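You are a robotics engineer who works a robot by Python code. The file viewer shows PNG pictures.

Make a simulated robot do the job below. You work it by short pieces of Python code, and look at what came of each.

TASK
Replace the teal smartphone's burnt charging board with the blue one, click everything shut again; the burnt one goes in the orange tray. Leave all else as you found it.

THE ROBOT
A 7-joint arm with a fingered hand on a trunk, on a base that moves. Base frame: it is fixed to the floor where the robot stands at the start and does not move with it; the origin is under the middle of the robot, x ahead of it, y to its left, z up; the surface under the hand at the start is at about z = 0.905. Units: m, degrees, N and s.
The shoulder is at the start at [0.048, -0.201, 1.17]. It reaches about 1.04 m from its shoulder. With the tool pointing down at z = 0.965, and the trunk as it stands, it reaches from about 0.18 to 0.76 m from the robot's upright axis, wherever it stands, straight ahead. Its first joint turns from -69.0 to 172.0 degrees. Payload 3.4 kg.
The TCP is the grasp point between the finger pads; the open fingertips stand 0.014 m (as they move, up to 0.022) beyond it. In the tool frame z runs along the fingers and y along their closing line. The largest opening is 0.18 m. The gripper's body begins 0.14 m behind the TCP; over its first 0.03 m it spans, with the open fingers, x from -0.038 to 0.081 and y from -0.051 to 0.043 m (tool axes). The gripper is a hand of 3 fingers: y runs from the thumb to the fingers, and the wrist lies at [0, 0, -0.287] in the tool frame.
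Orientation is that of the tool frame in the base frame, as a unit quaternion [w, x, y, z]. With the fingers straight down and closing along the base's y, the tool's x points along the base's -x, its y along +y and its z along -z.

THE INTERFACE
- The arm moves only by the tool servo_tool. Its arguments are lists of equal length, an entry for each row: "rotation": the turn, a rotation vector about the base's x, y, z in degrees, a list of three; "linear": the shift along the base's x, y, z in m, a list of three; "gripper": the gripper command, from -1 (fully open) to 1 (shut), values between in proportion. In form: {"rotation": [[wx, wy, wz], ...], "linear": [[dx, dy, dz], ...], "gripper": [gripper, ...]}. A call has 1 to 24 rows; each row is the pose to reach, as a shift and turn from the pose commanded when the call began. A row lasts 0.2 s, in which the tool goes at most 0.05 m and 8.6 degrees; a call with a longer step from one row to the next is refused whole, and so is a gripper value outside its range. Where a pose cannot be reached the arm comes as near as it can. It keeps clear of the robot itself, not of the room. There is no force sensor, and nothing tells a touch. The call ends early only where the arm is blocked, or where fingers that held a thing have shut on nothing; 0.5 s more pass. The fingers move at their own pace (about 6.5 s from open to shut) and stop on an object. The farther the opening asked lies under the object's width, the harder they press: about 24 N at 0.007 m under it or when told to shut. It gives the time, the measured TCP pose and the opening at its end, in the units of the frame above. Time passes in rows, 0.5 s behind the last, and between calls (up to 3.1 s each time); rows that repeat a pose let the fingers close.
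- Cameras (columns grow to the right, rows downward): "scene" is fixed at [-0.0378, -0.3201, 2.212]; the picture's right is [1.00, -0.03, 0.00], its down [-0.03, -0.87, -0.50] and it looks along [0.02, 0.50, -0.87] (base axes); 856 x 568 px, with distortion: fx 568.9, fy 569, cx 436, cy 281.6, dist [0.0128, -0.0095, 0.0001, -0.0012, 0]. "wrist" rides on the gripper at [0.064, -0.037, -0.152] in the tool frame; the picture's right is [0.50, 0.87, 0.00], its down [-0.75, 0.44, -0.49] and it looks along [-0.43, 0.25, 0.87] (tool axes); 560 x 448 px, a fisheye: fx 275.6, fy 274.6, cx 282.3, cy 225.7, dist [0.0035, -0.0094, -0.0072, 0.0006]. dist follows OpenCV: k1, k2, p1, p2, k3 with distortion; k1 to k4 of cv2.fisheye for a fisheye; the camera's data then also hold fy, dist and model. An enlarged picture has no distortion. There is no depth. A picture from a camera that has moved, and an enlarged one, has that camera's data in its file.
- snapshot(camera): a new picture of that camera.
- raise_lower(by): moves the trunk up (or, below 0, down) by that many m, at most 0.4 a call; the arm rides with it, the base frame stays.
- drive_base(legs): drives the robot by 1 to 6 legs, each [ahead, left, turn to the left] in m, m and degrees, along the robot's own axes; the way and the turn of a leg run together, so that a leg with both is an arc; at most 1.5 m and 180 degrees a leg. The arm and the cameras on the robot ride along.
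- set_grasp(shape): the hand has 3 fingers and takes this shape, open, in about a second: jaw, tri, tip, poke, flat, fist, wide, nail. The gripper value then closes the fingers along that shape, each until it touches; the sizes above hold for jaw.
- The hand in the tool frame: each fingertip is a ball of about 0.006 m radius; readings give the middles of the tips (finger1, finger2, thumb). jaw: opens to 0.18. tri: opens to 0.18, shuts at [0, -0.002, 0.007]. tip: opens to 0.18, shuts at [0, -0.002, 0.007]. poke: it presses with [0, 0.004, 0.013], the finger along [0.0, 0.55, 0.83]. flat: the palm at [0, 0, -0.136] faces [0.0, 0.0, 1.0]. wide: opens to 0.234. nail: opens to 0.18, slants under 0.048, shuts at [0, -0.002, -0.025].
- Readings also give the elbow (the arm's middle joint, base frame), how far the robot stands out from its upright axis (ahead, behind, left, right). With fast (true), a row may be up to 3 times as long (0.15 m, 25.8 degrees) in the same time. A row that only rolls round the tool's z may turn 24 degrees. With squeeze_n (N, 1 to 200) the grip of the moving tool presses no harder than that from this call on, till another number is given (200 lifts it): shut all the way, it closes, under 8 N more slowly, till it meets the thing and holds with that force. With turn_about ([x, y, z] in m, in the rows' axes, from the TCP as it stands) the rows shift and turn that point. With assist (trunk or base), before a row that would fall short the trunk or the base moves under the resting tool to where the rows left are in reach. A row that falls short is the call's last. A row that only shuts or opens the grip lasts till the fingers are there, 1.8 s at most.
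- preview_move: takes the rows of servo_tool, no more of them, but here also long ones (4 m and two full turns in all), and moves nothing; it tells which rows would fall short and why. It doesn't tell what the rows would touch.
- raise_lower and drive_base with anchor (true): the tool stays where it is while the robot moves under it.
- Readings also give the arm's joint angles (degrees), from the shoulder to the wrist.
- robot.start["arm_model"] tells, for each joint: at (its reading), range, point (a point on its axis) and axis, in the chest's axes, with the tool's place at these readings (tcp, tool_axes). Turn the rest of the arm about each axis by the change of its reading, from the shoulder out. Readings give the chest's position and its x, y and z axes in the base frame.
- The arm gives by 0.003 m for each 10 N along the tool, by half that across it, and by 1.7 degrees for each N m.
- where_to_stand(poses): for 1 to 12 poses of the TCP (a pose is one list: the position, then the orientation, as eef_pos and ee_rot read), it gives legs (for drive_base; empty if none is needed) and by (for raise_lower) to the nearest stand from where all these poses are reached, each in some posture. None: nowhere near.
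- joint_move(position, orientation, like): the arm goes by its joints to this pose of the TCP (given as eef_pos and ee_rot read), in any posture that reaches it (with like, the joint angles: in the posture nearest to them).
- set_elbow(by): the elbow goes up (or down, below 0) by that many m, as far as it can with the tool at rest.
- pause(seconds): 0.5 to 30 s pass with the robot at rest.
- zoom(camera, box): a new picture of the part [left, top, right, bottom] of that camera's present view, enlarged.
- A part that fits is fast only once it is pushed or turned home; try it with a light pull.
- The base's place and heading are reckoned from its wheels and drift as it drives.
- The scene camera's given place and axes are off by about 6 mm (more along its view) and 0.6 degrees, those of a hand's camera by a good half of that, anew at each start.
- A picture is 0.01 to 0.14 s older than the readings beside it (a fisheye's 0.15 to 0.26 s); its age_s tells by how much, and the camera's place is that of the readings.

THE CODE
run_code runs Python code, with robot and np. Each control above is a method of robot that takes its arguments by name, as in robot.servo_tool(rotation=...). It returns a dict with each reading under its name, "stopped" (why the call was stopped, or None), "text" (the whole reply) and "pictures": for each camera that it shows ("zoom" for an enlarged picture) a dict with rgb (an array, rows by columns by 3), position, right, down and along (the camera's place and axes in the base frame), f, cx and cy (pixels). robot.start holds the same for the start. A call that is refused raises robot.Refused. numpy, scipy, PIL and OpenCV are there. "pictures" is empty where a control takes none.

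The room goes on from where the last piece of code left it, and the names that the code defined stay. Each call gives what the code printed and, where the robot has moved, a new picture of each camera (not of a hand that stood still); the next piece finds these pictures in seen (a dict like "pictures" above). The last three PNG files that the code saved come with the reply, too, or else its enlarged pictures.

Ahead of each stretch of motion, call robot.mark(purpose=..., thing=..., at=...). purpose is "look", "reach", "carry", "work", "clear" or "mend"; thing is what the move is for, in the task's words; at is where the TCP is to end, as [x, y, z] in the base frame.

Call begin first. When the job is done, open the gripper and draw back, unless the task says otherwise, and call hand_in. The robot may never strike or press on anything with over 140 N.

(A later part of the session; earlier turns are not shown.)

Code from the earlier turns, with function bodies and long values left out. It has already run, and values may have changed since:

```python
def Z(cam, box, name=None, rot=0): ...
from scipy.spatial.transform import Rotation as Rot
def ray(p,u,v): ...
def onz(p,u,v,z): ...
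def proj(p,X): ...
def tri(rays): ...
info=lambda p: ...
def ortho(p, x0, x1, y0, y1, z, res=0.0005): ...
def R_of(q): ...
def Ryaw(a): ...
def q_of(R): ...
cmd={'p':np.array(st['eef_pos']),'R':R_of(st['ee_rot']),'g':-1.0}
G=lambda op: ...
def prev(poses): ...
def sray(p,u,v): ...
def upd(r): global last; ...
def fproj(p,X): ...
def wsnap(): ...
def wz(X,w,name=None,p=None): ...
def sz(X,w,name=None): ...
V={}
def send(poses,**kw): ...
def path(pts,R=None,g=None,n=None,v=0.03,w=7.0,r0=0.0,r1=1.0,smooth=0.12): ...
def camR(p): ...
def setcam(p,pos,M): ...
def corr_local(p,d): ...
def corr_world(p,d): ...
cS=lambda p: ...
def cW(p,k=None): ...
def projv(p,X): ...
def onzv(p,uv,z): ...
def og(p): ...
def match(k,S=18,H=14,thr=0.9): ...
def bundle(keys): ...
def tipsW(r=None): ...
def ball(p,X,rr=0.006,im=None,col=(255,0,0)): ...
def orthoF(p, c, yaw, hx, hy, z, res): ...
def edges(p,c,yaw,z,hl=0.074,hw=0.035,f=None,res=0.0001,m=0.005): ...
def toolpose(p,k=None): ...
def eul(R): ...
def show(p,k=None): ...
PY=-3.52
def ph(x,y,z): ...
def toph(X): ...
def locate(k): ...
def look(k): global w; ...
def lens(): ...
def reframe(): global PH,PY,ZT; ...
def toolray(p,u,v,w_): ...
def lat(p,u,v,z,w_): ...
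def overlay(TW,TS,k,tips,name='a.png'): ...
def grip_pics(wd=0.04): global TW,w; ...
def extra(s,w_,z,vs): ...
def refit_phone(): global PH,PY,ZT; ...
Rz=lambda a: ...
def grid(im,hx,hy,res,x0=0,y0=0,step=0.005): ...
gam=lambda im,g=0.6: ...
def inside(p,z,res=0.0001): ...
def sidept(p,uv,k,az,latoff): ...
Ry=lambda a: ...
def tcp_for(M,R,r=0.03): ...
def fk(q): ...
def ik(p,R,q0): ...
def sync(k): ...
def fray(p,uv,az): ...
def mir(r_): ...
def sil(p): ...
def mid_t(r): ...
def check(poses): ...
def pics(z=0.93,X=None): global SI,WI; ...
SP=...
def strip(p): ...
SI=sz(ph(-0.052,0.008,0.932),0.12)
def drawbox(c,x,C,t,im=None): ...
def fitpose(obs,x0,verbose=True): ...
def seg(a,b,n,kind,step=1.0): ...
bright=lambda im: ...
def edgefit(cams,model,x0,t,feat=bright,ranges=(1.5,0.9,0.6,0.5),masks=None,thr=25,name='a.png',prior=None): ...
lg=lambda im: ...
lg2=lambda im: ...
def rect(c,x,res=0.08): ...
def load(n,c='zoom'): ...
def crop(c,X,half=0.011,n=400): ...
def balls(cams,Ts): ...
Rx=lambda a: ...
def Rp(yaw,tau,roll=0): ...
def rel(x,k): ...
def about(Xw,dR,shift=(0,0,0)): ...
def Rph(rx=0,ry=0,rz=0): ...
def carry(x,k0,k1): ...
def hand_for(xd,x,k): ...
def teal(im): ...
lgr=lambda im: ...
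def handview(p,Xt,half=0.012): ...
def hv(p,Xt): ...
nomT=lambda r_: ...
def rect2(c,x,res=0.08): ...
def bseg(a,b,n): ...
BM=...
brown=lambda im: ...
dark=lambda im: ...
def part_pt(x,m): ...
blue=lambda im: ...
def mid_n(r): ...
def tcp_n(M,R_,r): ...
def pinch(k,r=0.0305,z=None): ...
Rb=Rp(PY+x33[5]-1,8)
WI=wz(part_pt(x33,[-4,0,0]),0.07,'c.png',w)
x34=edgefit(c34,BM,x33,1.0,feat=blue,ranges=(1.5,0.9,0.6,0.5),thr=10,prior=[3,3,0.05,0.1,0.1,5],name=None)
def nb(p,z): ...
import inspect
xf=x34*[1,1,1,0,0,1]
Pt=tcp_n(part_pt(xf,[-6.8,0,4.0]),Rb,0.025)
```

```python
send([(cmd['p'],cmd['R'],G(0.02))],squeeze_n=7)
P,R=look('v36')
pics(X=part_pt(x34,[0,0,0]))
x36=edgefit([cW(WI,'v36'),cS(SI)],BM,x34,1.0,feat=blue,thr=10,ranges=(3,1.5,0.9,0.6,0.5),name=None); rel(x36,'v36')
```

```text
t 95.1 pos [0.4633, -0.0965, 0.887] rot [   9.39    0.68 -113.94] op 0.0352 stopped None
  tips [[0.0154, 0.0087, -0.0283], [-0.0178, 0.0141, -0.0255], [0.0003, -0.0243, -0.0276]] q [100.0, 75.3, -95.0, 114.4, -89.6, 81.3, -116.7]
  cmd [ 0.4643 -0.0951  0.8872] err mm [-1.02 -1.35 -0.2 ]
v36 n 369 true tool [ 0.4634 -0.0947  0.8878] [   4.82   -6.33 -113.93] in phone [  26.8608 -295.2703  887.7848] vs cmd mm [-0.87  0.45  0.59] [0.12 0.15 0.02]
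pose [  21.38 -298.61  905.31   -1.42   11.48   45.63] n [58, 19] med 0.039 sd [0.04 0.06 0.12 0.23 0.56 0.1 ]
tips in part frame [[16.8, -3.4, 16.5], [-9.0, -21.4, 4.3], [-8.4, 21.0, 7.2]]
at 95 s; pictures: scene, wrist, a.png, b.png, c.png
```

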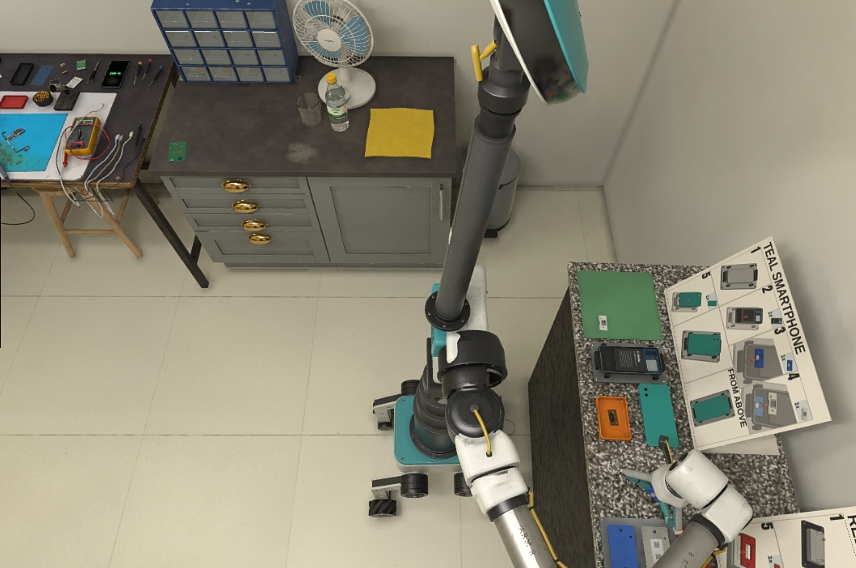

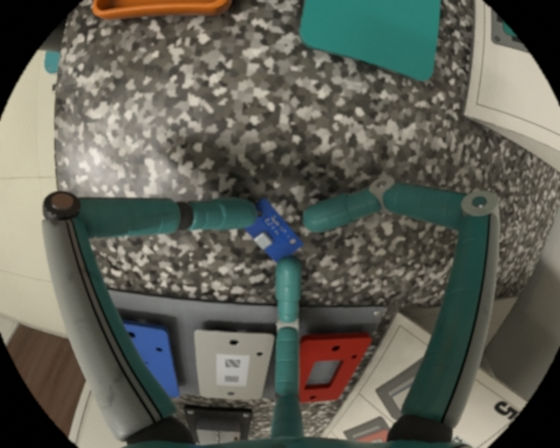

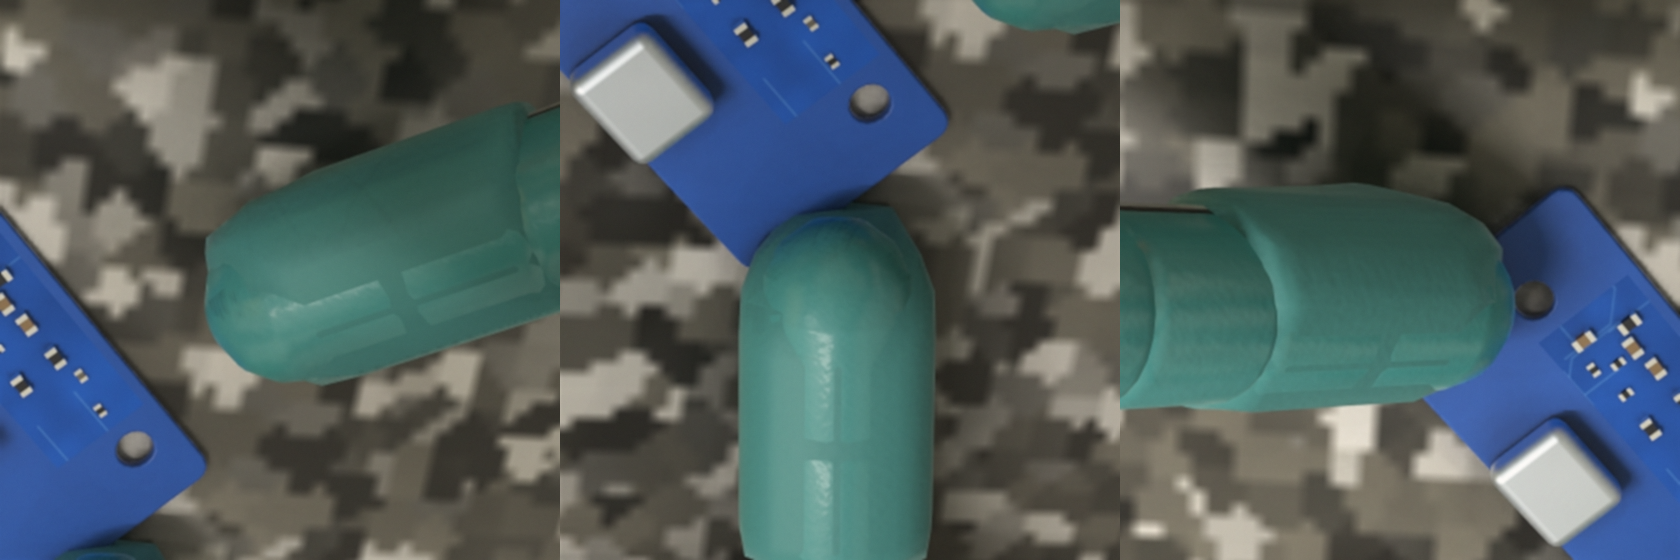

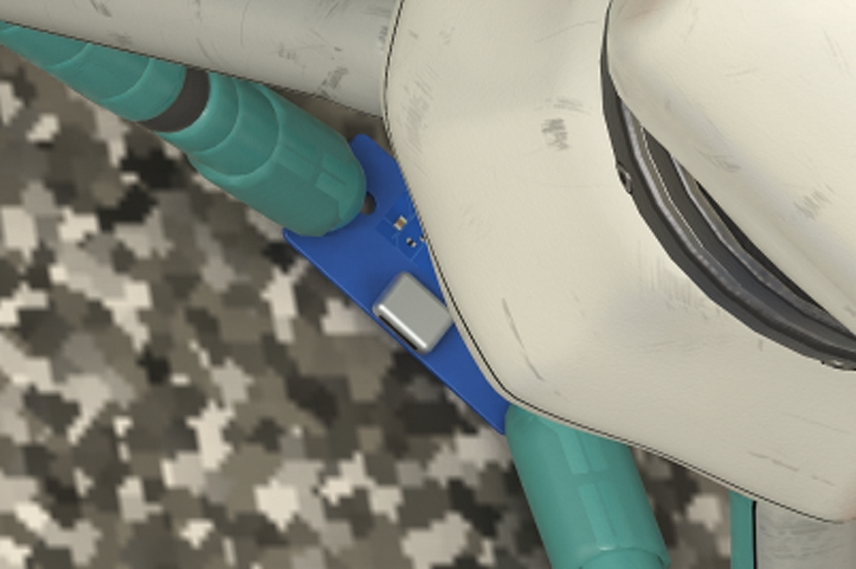

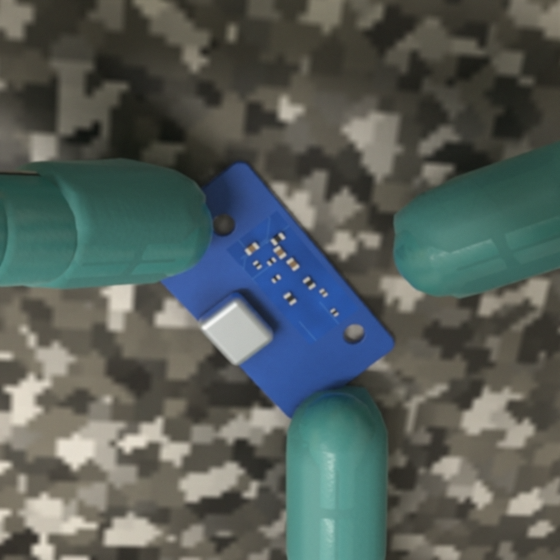

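```python
for x0 in ([21.4,-298.6,907.5,0,5,45],[21.4,-299.6,908.5,0,8,45],[21,-299.5,907,0,0,45]):
    x=edgefit([cW(WI,'v36'),cS(SI)],BM,x0,1.0,feat=blue,thr=10,ranges=(2,1.5,0.9,0.6,0.5)); rel(x,'v36')
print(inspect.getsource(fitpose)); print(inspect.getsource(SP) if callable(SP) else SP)
```

```text
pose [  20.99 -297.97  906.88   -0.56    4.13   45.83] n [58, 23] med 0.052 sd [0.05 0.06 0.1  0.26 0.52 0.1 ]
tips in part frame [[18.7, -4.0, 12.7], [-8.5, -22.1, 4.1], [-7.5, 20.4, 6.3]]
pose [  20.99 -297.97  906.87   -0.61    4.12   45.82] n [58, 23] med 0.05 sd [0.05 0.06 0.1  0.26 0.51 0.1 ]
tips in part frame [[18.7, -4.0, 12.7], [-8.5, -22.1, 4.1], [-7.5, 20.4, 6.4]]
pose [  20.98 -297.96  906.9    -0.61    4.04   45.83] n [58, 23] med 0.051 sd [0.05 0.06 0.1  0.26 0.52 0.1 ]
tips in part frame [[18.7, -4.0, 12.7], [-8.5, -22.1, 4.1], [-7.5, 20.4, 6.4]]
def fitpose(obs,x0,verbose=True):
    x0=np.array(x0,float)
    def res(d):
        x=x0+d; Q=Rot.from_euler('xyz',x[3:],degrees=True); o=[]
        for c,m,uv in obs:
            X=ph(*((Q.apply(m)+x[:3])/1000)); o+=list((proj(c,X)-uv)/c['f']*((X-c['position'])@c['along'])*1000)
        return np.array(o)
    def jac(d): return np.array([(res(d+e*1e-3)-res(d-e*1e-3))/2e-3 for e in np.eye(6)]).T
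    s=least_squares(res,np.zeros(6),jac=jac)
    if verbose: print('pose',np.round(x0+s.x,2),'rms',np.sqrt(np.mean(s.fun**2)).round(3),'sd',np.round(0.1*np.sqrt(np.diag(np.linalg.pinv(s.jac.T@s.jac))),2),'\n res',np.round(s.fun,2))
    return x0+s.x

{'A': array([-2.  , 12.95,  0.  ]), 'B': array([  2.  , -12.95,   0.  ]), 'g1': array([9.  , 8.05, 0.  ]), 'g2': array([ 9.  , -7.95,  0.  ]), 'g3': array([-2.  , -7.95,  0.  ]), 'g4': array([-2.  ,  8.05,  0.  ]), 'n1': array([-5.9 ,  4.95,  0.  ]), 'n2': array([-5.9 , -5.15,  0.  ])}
at 95 s; pictures: a.png
```

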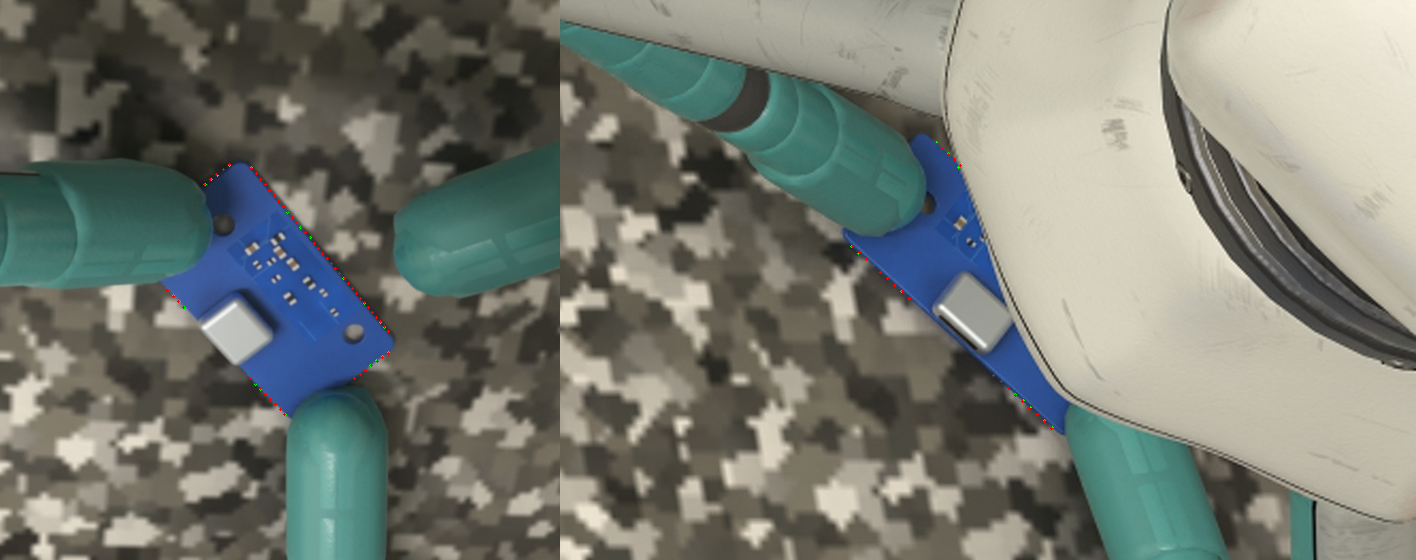

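```python
x36=x
Ph,Rh=hand_for(np.array([-55.7,-0.15,945,0,0,0]),x36,'v36'); print(Ph,eul(Rh))
robot.mark(purpose='carry',thing='blue charging board',at=Ph.tolist())
p0=cmd['p'].copy()
send([(p0+[0,0,dz],cmd['R'],cmd['g']) for dz in (0.004,0.011,0.019,0.027,0.035)])
P,R=look('v37'); xp=carry(x36,'v36','v37'); print(xp)
pics(X=part_pt(xp,[0,0,0]))
x37=edgefit([cW(WI,'v37'),cS(SI)],BM,xp,1.0,feat=blue,thr=10,ranges=(2,1.5,0.9,0.6,0.5),name=None); rel(x37,'v37')
```

```text
[0.4059 0.2022 0.9263] [  -0.86  -11.92 -160.21]
t 96.5 pos [0.4644, -0.0976, 0.9221] rot [   9.79    0.68 -113.82] op 0.0353 stopped None
  tips [[0.0183, 0.0114, -0.0265], [-0.019, 0.0124, -0.0254], [-0.0001, -0.0241, -0.0259]] q [102.4, 75.2, -92.2, 114.2, -87.1, 85.4, -116.7]
  cmd [ 0.4643 -0.0951  0.9222] err mm [ 0.08 -2.45 -0.1 ]
v37 n 442 true tool [ 0.4645 -0.0954  0.921 ] [   4.87   -6.54 -113.91] in phone [  27.9277 -295.9446  920.977 ] vs cmd mm [ 0.15 -0.29 -1.22] [ 0.17 -0.06  0.04]
[  21.9771 -298.6544  940.0623   -0.7163    3.8448   45.8246]
pose [  21.54 -298.48  939.18   -1.71    4.63   44.77] n [58, 26] med 0.048 sd [0.04 0.04 0.07 0.2  0.33 0.09]
tips in part frame [[22.8, -5.5, 12.8], [-9.7, -21.7, 4.0], [-7.7, 19.3, 5.7]]
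at 96 s; pictures: scene, wrist, a.png, b.png, c.png
```

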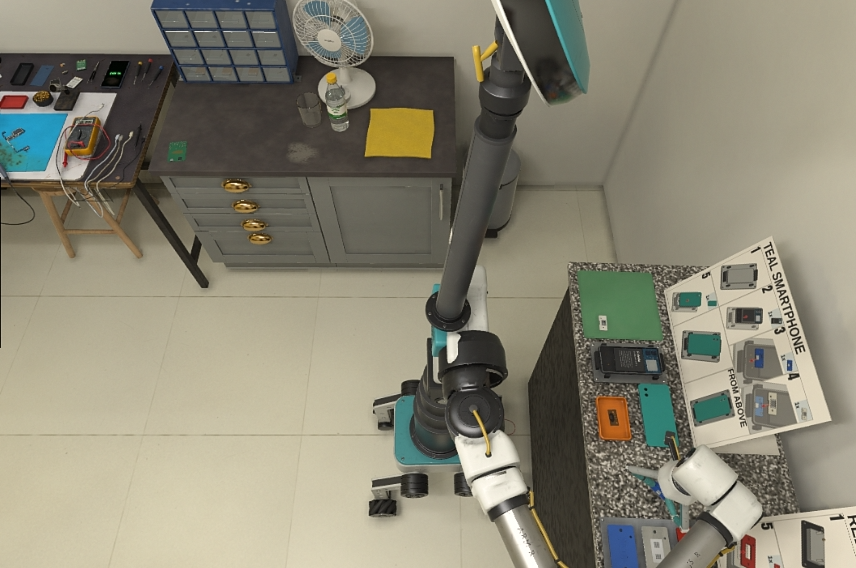

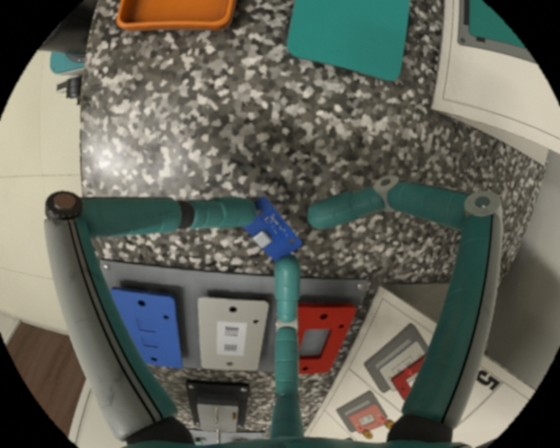

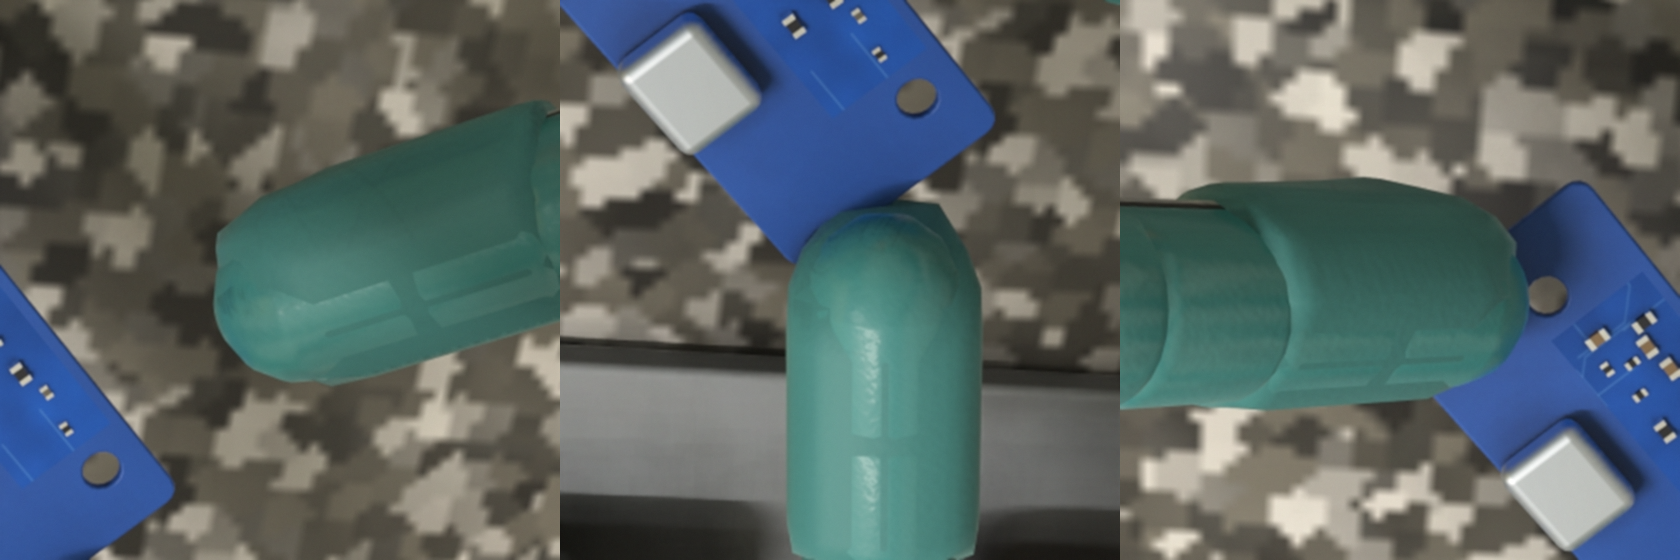

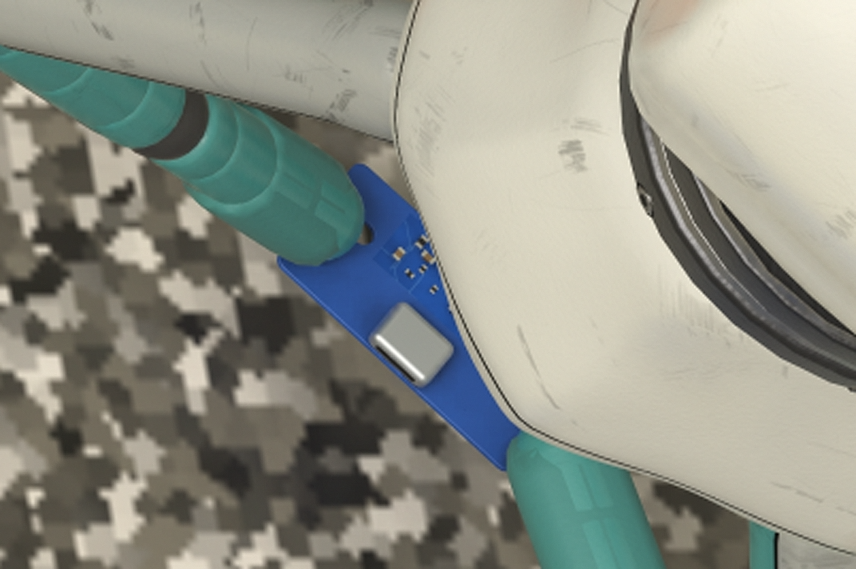

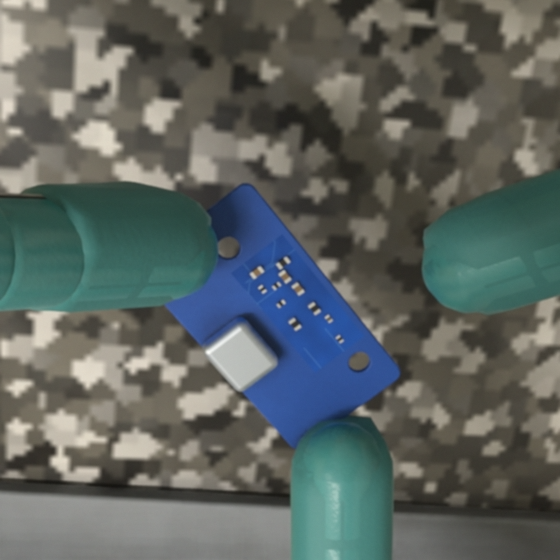

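```python
Ph,Rh=hand_for(np.array([-55.7,-0.15,940,0,0,0]),x37,'v37'); print(Ph,eul(Rh))
check([(Ph,Rh)])
rows=path([cmd['p']+[-0.01,0.05,0.02],Ph+[0,-0.02,0.025],Ph],Rh,n=16,r0=0.0,r1=0.85,smooth=0.1)
for p,R_,g in rows: print(np.round(p,4))
```

```text
[0.4063 0.2022 0.9223] [   0.23  -12.78 -159.16]
every row is in reach
fingertips at the last pose, as now bent (base frame): [[0.421, 0.196, 0.952], [0.389, 0.181, 0.944], [0.393, 0.223, 0.945]]
[0.406 0.202 0.922] [105.  27. -93. 121. -95.  88. -17.] [ 0.397 -0.151  1.23 ] [0.343 0.201 1.202]
[ 0.4637 -0.0919  0.9235]
[ 0.4618 -0.0826  0.9272]
[ 0.4589 -0.0682  0.9328]
[ 0.4551 -0.0492  0.9382]
[ 0.4503 -0.0262  0.942 ]
[0.4448 0.0001 0.9432]
[0.4388 0.0283 0.9438]
[0.4327 0.0574 0.9445]
[0.4265 0.0865 0.9452]
[0.4205 0.1147 0.9458]
[0.415  0.1411 0.9464]
[0.4104 0.164  0.9452]
[0.4077 0.1814 0.9398]
[0.4063 0.1936 0.933 ]
[0.4063 0.2    0.9251]
[0.4063 0.2022 0.9223]
at 96 s; pictures: scene, wrist
```

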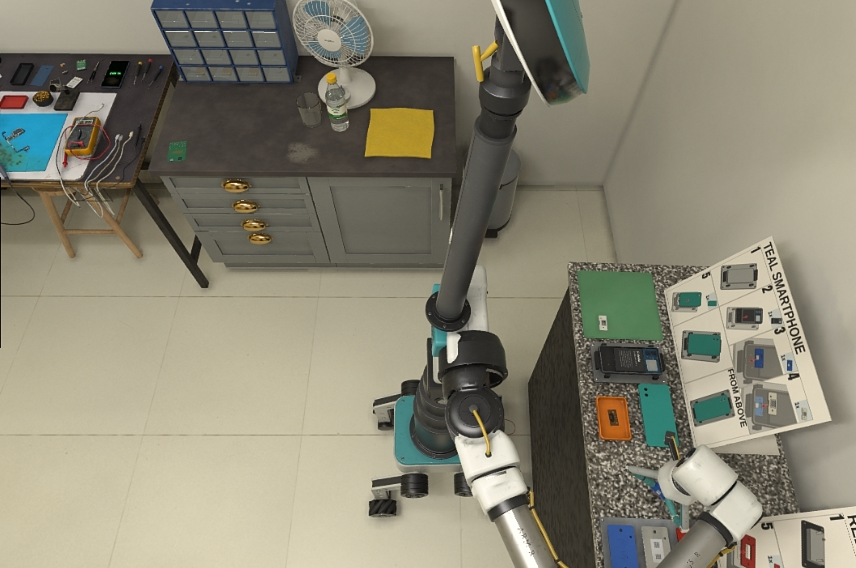

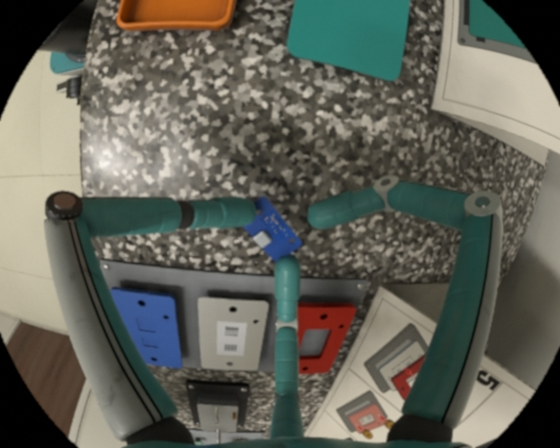

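```python
robot.mark(purpose='carry',thing='blue charging board',at=Ph.tolist())
rows=path([cmd['p']+[-0.01,0.05,0.02],Ph+[0,-0.02,0.025],Ph+[0,0,0.001]],Rh,n=18,r0=0.0,r1=0.85,smooth=0.1)
send(rows)
P,R=look('v38'); xp=carry(x37,'v37','v38'); print(xp)
pics(X=part_pt(xp,[0,0,0]))
x38=edgefit([cW(WI,'v38'),cS(SI)],BM,xp,1.0,feat=blue,thr=10,ranges=(2,1.5,0.9,0.6,0.5)); rel(x38,'v38')
```

```text
t 100.5 pos [0.4056, 0.2015, 0.9231] rot [  17.83   -2.92 -158.34] op 0.0353 stopped None
  tips [[0.0183, 0.0114, -0.0265], [-0.019, 0.0124, -0.0254], [-0.0001, -0.0241, -0.0259]] q [106.6, 27.1, -93.1, 121.8, -93.4, 87.4, -16.0]
  cmd [0.4063 0.2022 0.9233] err mm [-0.69 -0.7  -0.2 ]
v38 n 155 true tool [0.4067 0.2007 0.9237] [   0.31  -12.77 -159.12] in phone [-47.3853  -3.7841 923.718 ] vs cmd mm [ 0.45 -1.49  0.42] [0.08 0.01 0.04]
[-55.154   -1.6381 941.4272   0.0696   0.0204   0.0311]
pose [-55.05  -1.88 940.6   -1.54   0.68  -0.2 ] n [58, 33] med 0.048 sd [0.03 0.04 0.07 0.28 1.05 0.09]
tips in part frame [[22.5, -5.6, 13.7], [-9.8, -21.6, 4.2], [-8.0, 19.4, 7.0]]
at 100 s; pictures: scene, wrist, b.png, c.png, a.png
```

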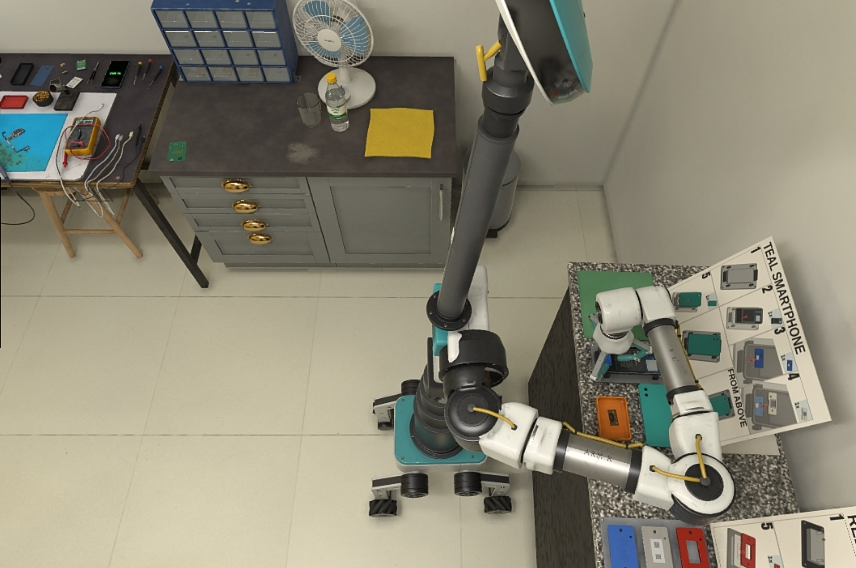

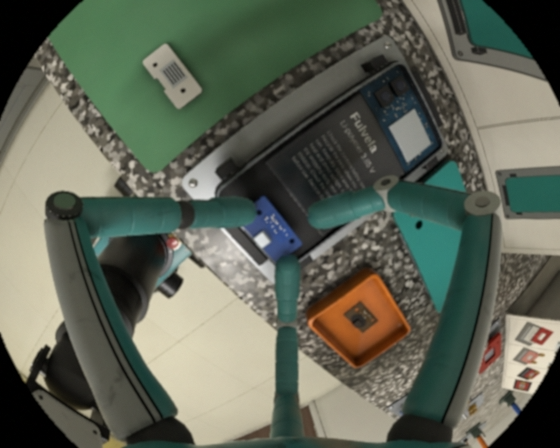

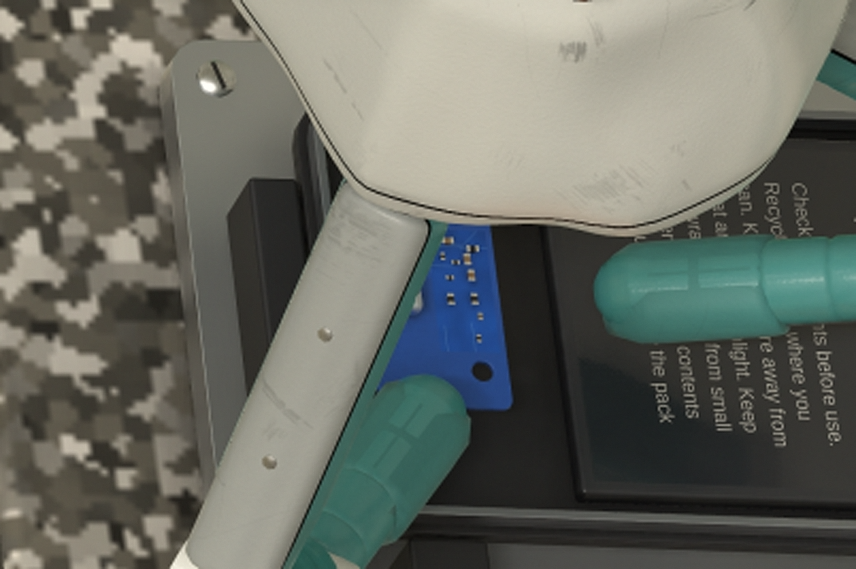

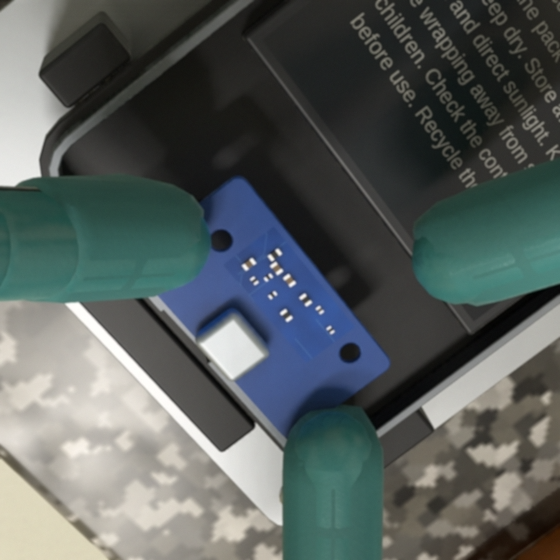

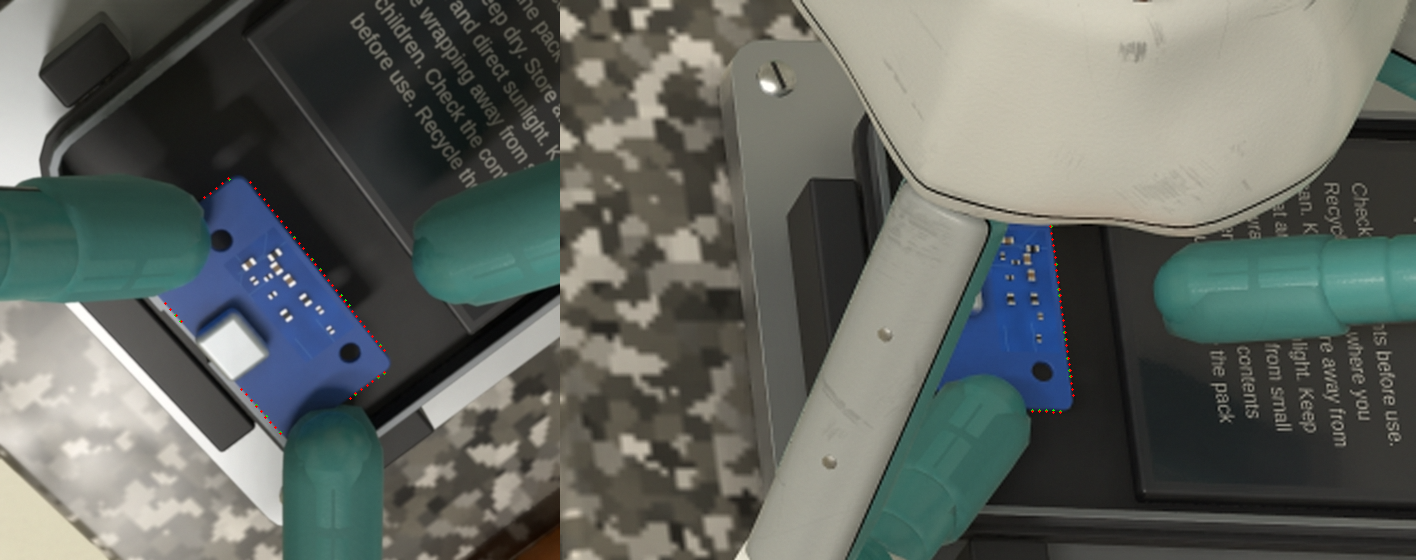

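```python
def goto_part(xd,x,k,n=4,gain=1.0):
    Pn,Rn=hand_for(np.array(xd,float),x,k); P0,R0_=toolpose(V[k][0],k)
    return cmd['p']+(Pn-P0), (Rn*R0_.inv())*cmd['R']
Pn,Rn=goto_part([-55.7,-0.15,933.8,-0.7,0.5,0],x38,'v38'); print((Pn-cmd['p'])*1000)
send(path([Pn+[0,0,0.002],Pn],Rn,n=5,r1=0.7))
P,R=look('v39'); xp=carry(x38,'v38','v39'); print(xp)
pics(X=part_pt(xp,[0,0,0]))
x39=edgefit([cW(WI,'v39'),cS(SI)],BM,xp,1.0,feat=blue,thr=10,ranges=(1.5,0.9,0.6,0.5)); rel(x39,'v39')
```

```text
[-0.4659  2.0318 -6.7999]
t 102.0 pos [0.4052, 0.2015, 0.9166] rot [  18.3    -2.27 -158.19] op 0.0349 stopped None
  tips [[0.0177, 0.0103, -0.0258], [-0.0184, 0.0126, -0.0256], [-0.0001, -0.0241, -0.0259]] q [106.0, 27.1, -93.4, 122.4, -94.6, 86.7, -15.3]
  cmd [0.4058 0.2042 0.9165] err mm [-0.62 -2.73  0.1 ]
v39 n 162 true tool [0.4059 0.2026 0.9171] [   0.84  -13.13 -159.06] in phone [-48.3036  -1.9522 917.0724] vs cmd mm [ 0.11 -1.64  0.58] [-0.26 -0.11 -0.11]
[-56.071   -0.2133 933.9258  -0.9937   0.3529  -0.1395]
pose [-55.93   0.12 934.88  -2.23   2.75   0.29] n [59, 31] med 0.045 sd [0.04 0.04 0.09 0.29 1.44 0.09]
tips in part frame [[21.0, -5.6, 12.7], [-9.7, -21.9, 2.7], [-8.2, 19.0, 6.1]]
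at 102 s; pictures: scene, wrist, b.png, c.png, a.png
```

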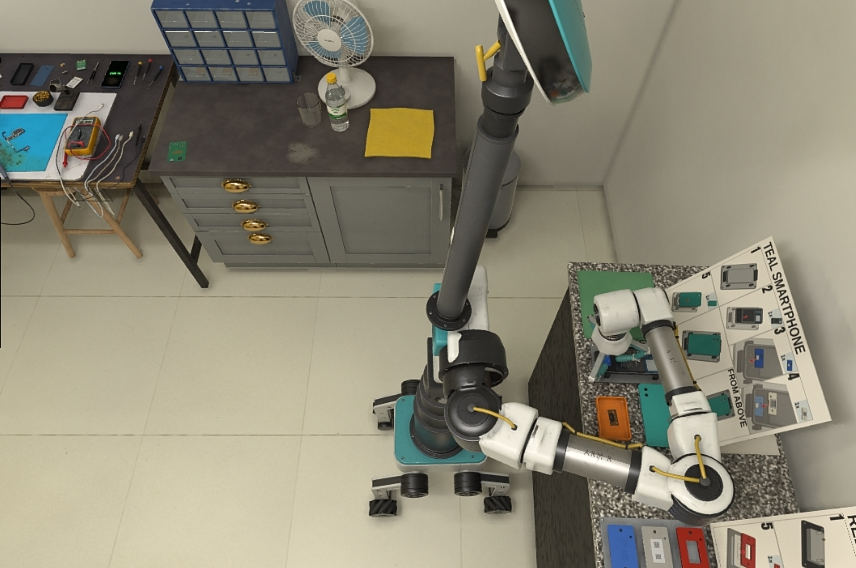

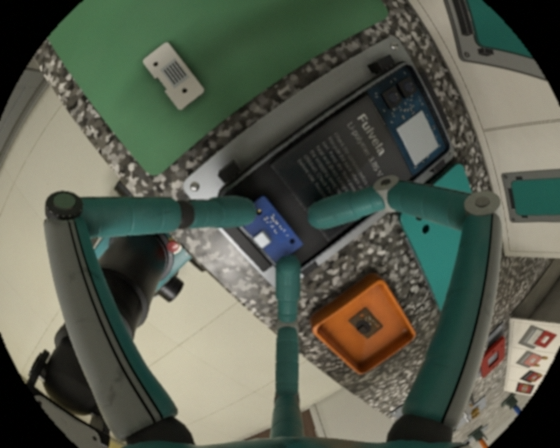

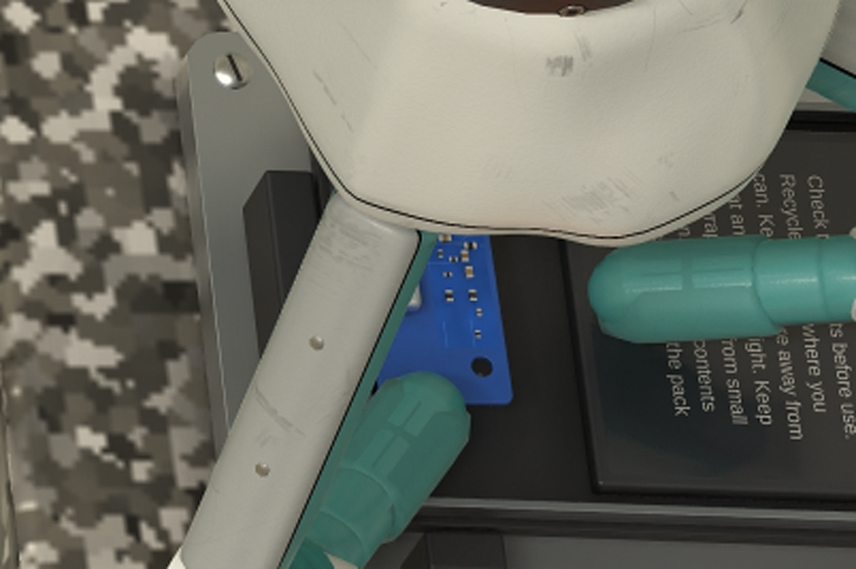

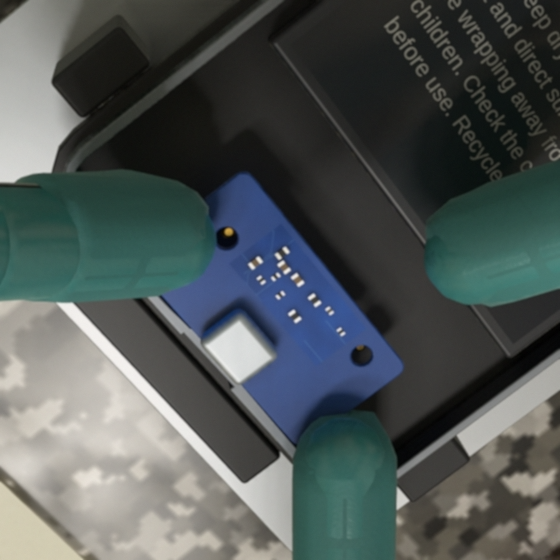

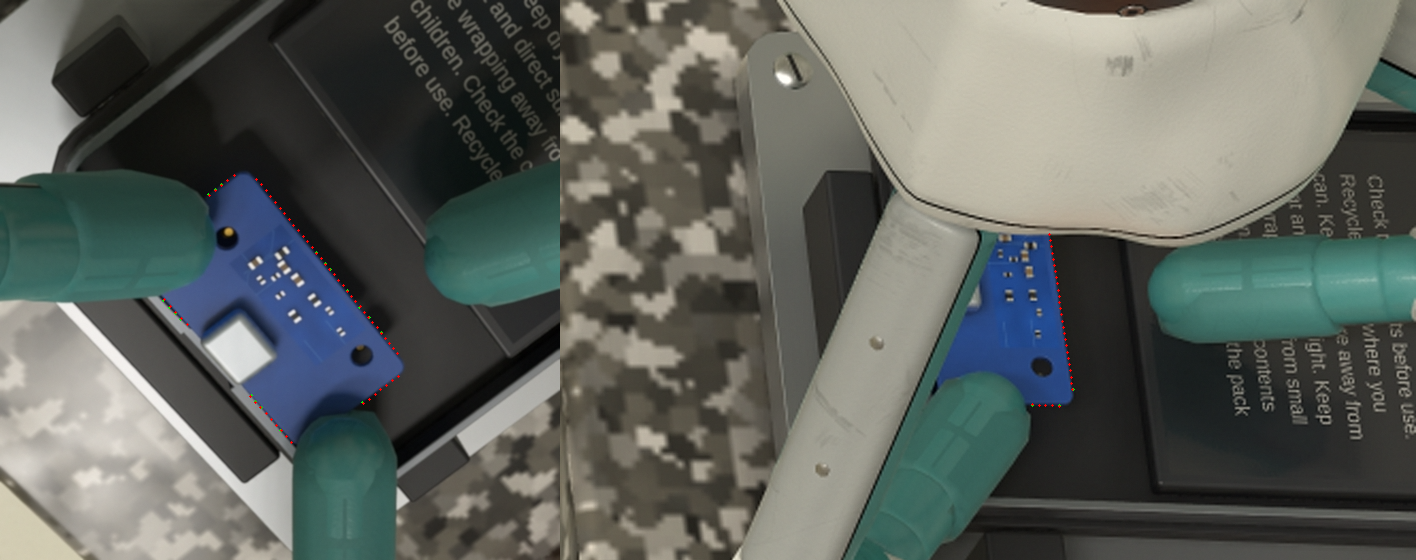

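```python
Pn=cmd['p']+Rz(PY).apply([0.0003,-0.0002,-0.004])
send(path([Pn],n=4))
P,R=look('v40'); xp=carry(x39,'v39','v40'); print(xp)
pics(X=part_pt(xp,[0,0,0]))
x40=edgefit([cW(WI,'v40'),cS(SI)],BM,xp,1.0,feat=blue,thr=10,ranges=(1.5,0.9,0.6,0.5),name=None); rel(x40,'v40')
```

```text
t 103.0 pos [0.4052, 0.2025, 0.9158] rot [  18.15   -2.43 -158.31] op 0.0344 stopped None
  tips [[0.0156, 0.0081, -0.0282], [-0.0182, 0.0137, -0.0267], [-0.0001, -0.0241, -0.0259]] q [105.8, 27.0, -93.5, 122.3, -94.7, 86.7, -15.3]
  cmd [0.4061 0.204  0.9125] err mm [-0.91 -1.51  3.3 ]
v40 n 165 true tool [0.4053 0.2026 0.9161] [   0.72  -13.05 -159.12] in phone [-48.9053  -2.0234 916.0646] vs cmd mm [-0.78 -1.46  3.57] [-0.38 -0.03 -0.17]
[-56.5084   0.0867 933.8779  -2.3399   2.8225   0.2338]
pose [-56.02   0.23 934.8   -3.97   2.15   1.49] n [58, 30] med 0.047 sd [0.03 0.04 0.08 0.29 1.15 0.11]
tips in part frame [[17.3, -5.4, 13.0], [-10.3, -22.8, 2.3], [-8.2, 18.9, 5.8]]
at 103 s; pictures: scene, wrist, a.png, b.png, c.png
```

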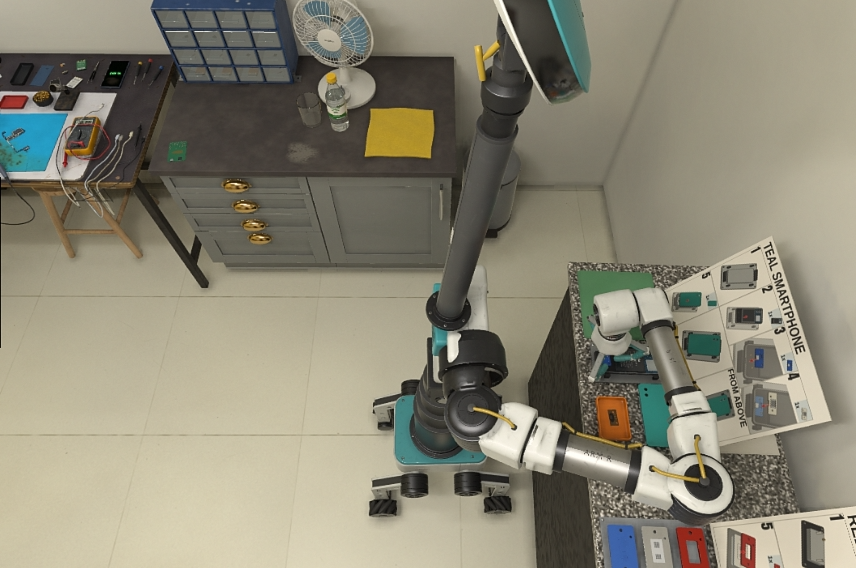

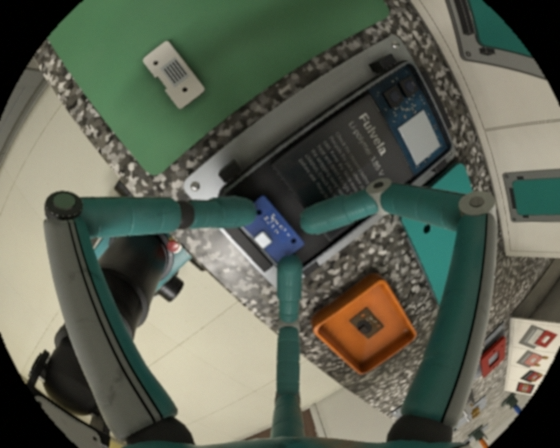

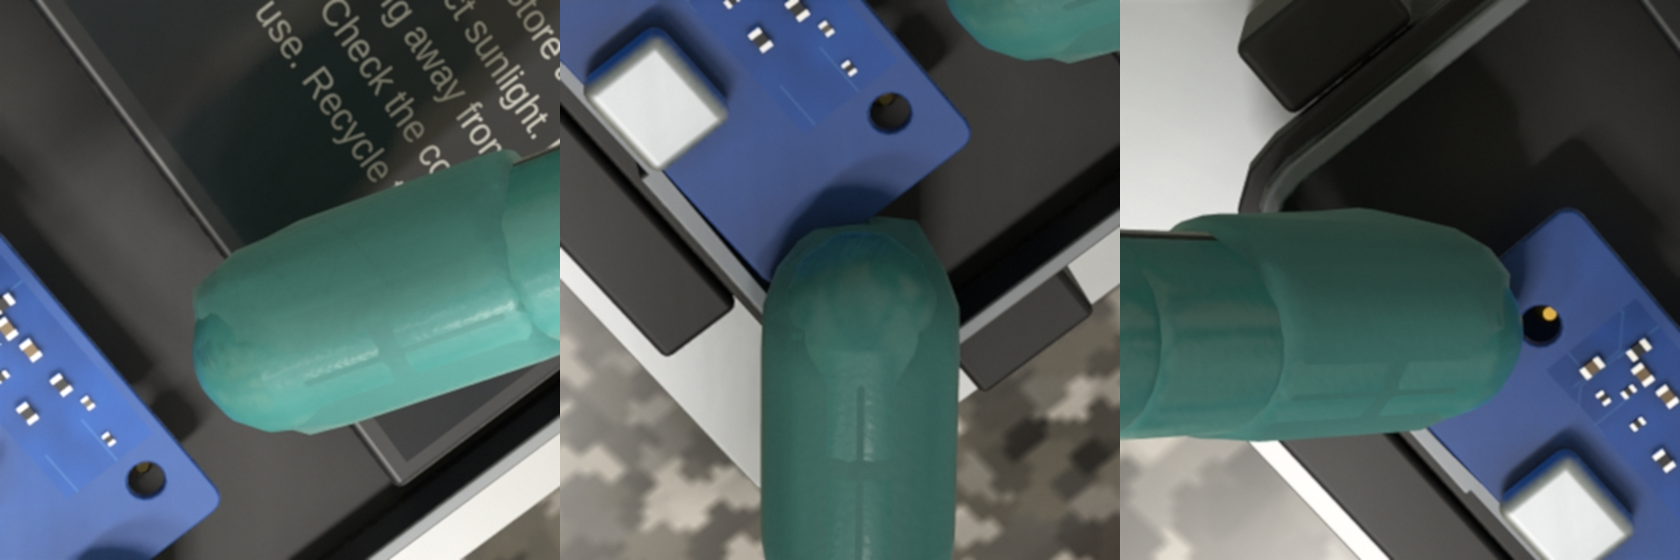

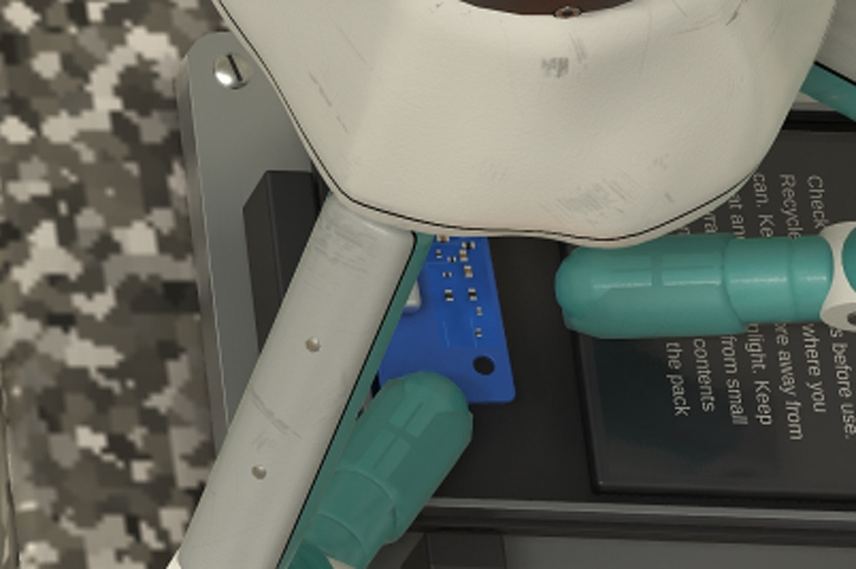

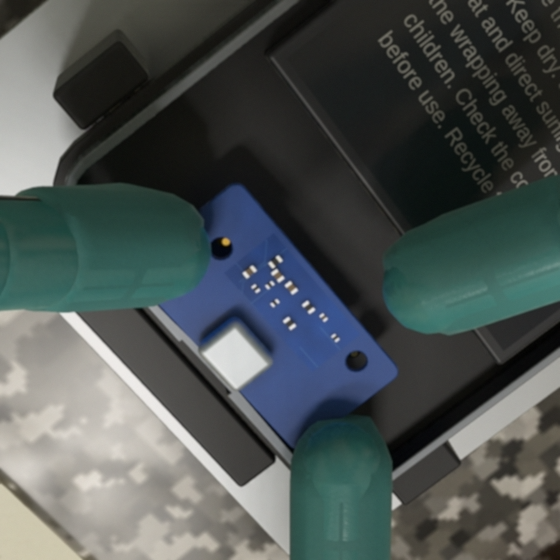

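```python
Pn,Rn=goto_part([-55.7,-0.15,931.65,-3.5,14.0,0.5],x40,'v40'); Pn=Pn+[0,0,0.0012]; print((Pn-cmd['p'])*1000,eul(Rn))
send(path([Pn],Rn,n=7))
P,R=look('v41'); xp=carry(x40,'v40','v41'); print(xp)
pics(X=part_pt(xp,[0,0,0]))
x41=edgefit([cW(WI,'v41'),cS(SI)],BM,xp,1.0,feat=blue,thr=10,ranges=(1.5,0.9,0.6,0.5),name=None); print(rel(x41,'v41'))
```

```text
[-3.7377 -0.1637 -3.0226] [   1.9    -1.23 -160.33]
t 104.8 pos [0.4025, 0.2028, 0.9121] rot [   1.95    2.11 -160.17] op 0.0344 stopped None
  tips [[0.0156, 0.0081, -0.0282], [-0.0182, 0.0137, -0.0267], [-0.0001, -0.0241, -0.0259]] q [102.7, 28.8, -93.4, 114.2, -85.2, 85.9, -24.7]
  cmd [0.4024 0.2038 0.9095] err mm [ 0.13 -1.05  2.63]
v41 n 203 true tool [0.402  0.203  0.9117] [   1.71   -1.44 -160.08] in phone [-52.2157  -1.7894 911.7229] vs cmd mm [-0.33 -0.86  2.25] [-0.19 -0.21  0.25]
[-55.3658   0.389  931.528   -3.3121  13.8129   0.8728]
pose [-55.3    0.5  931.65  -3.37   8.14   1.49] n [48, 20] med 0.048 sd [0.02 0.06 0.07 0.29 0.41 0.11]
tips in part frame [[18.4, -5.6, 11.0], [-10.1, -22.9, 3.1], [-7.5, 18.8, 6.5]]
[[-35.3461  -3.9384 940.2713]
 [-64.1173 -22.3965 937.5205]
 [-62.4593  19.4847 938.0689]]
at 105 s; pictures: scene, wrist, a.png, b.png, c.png
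```

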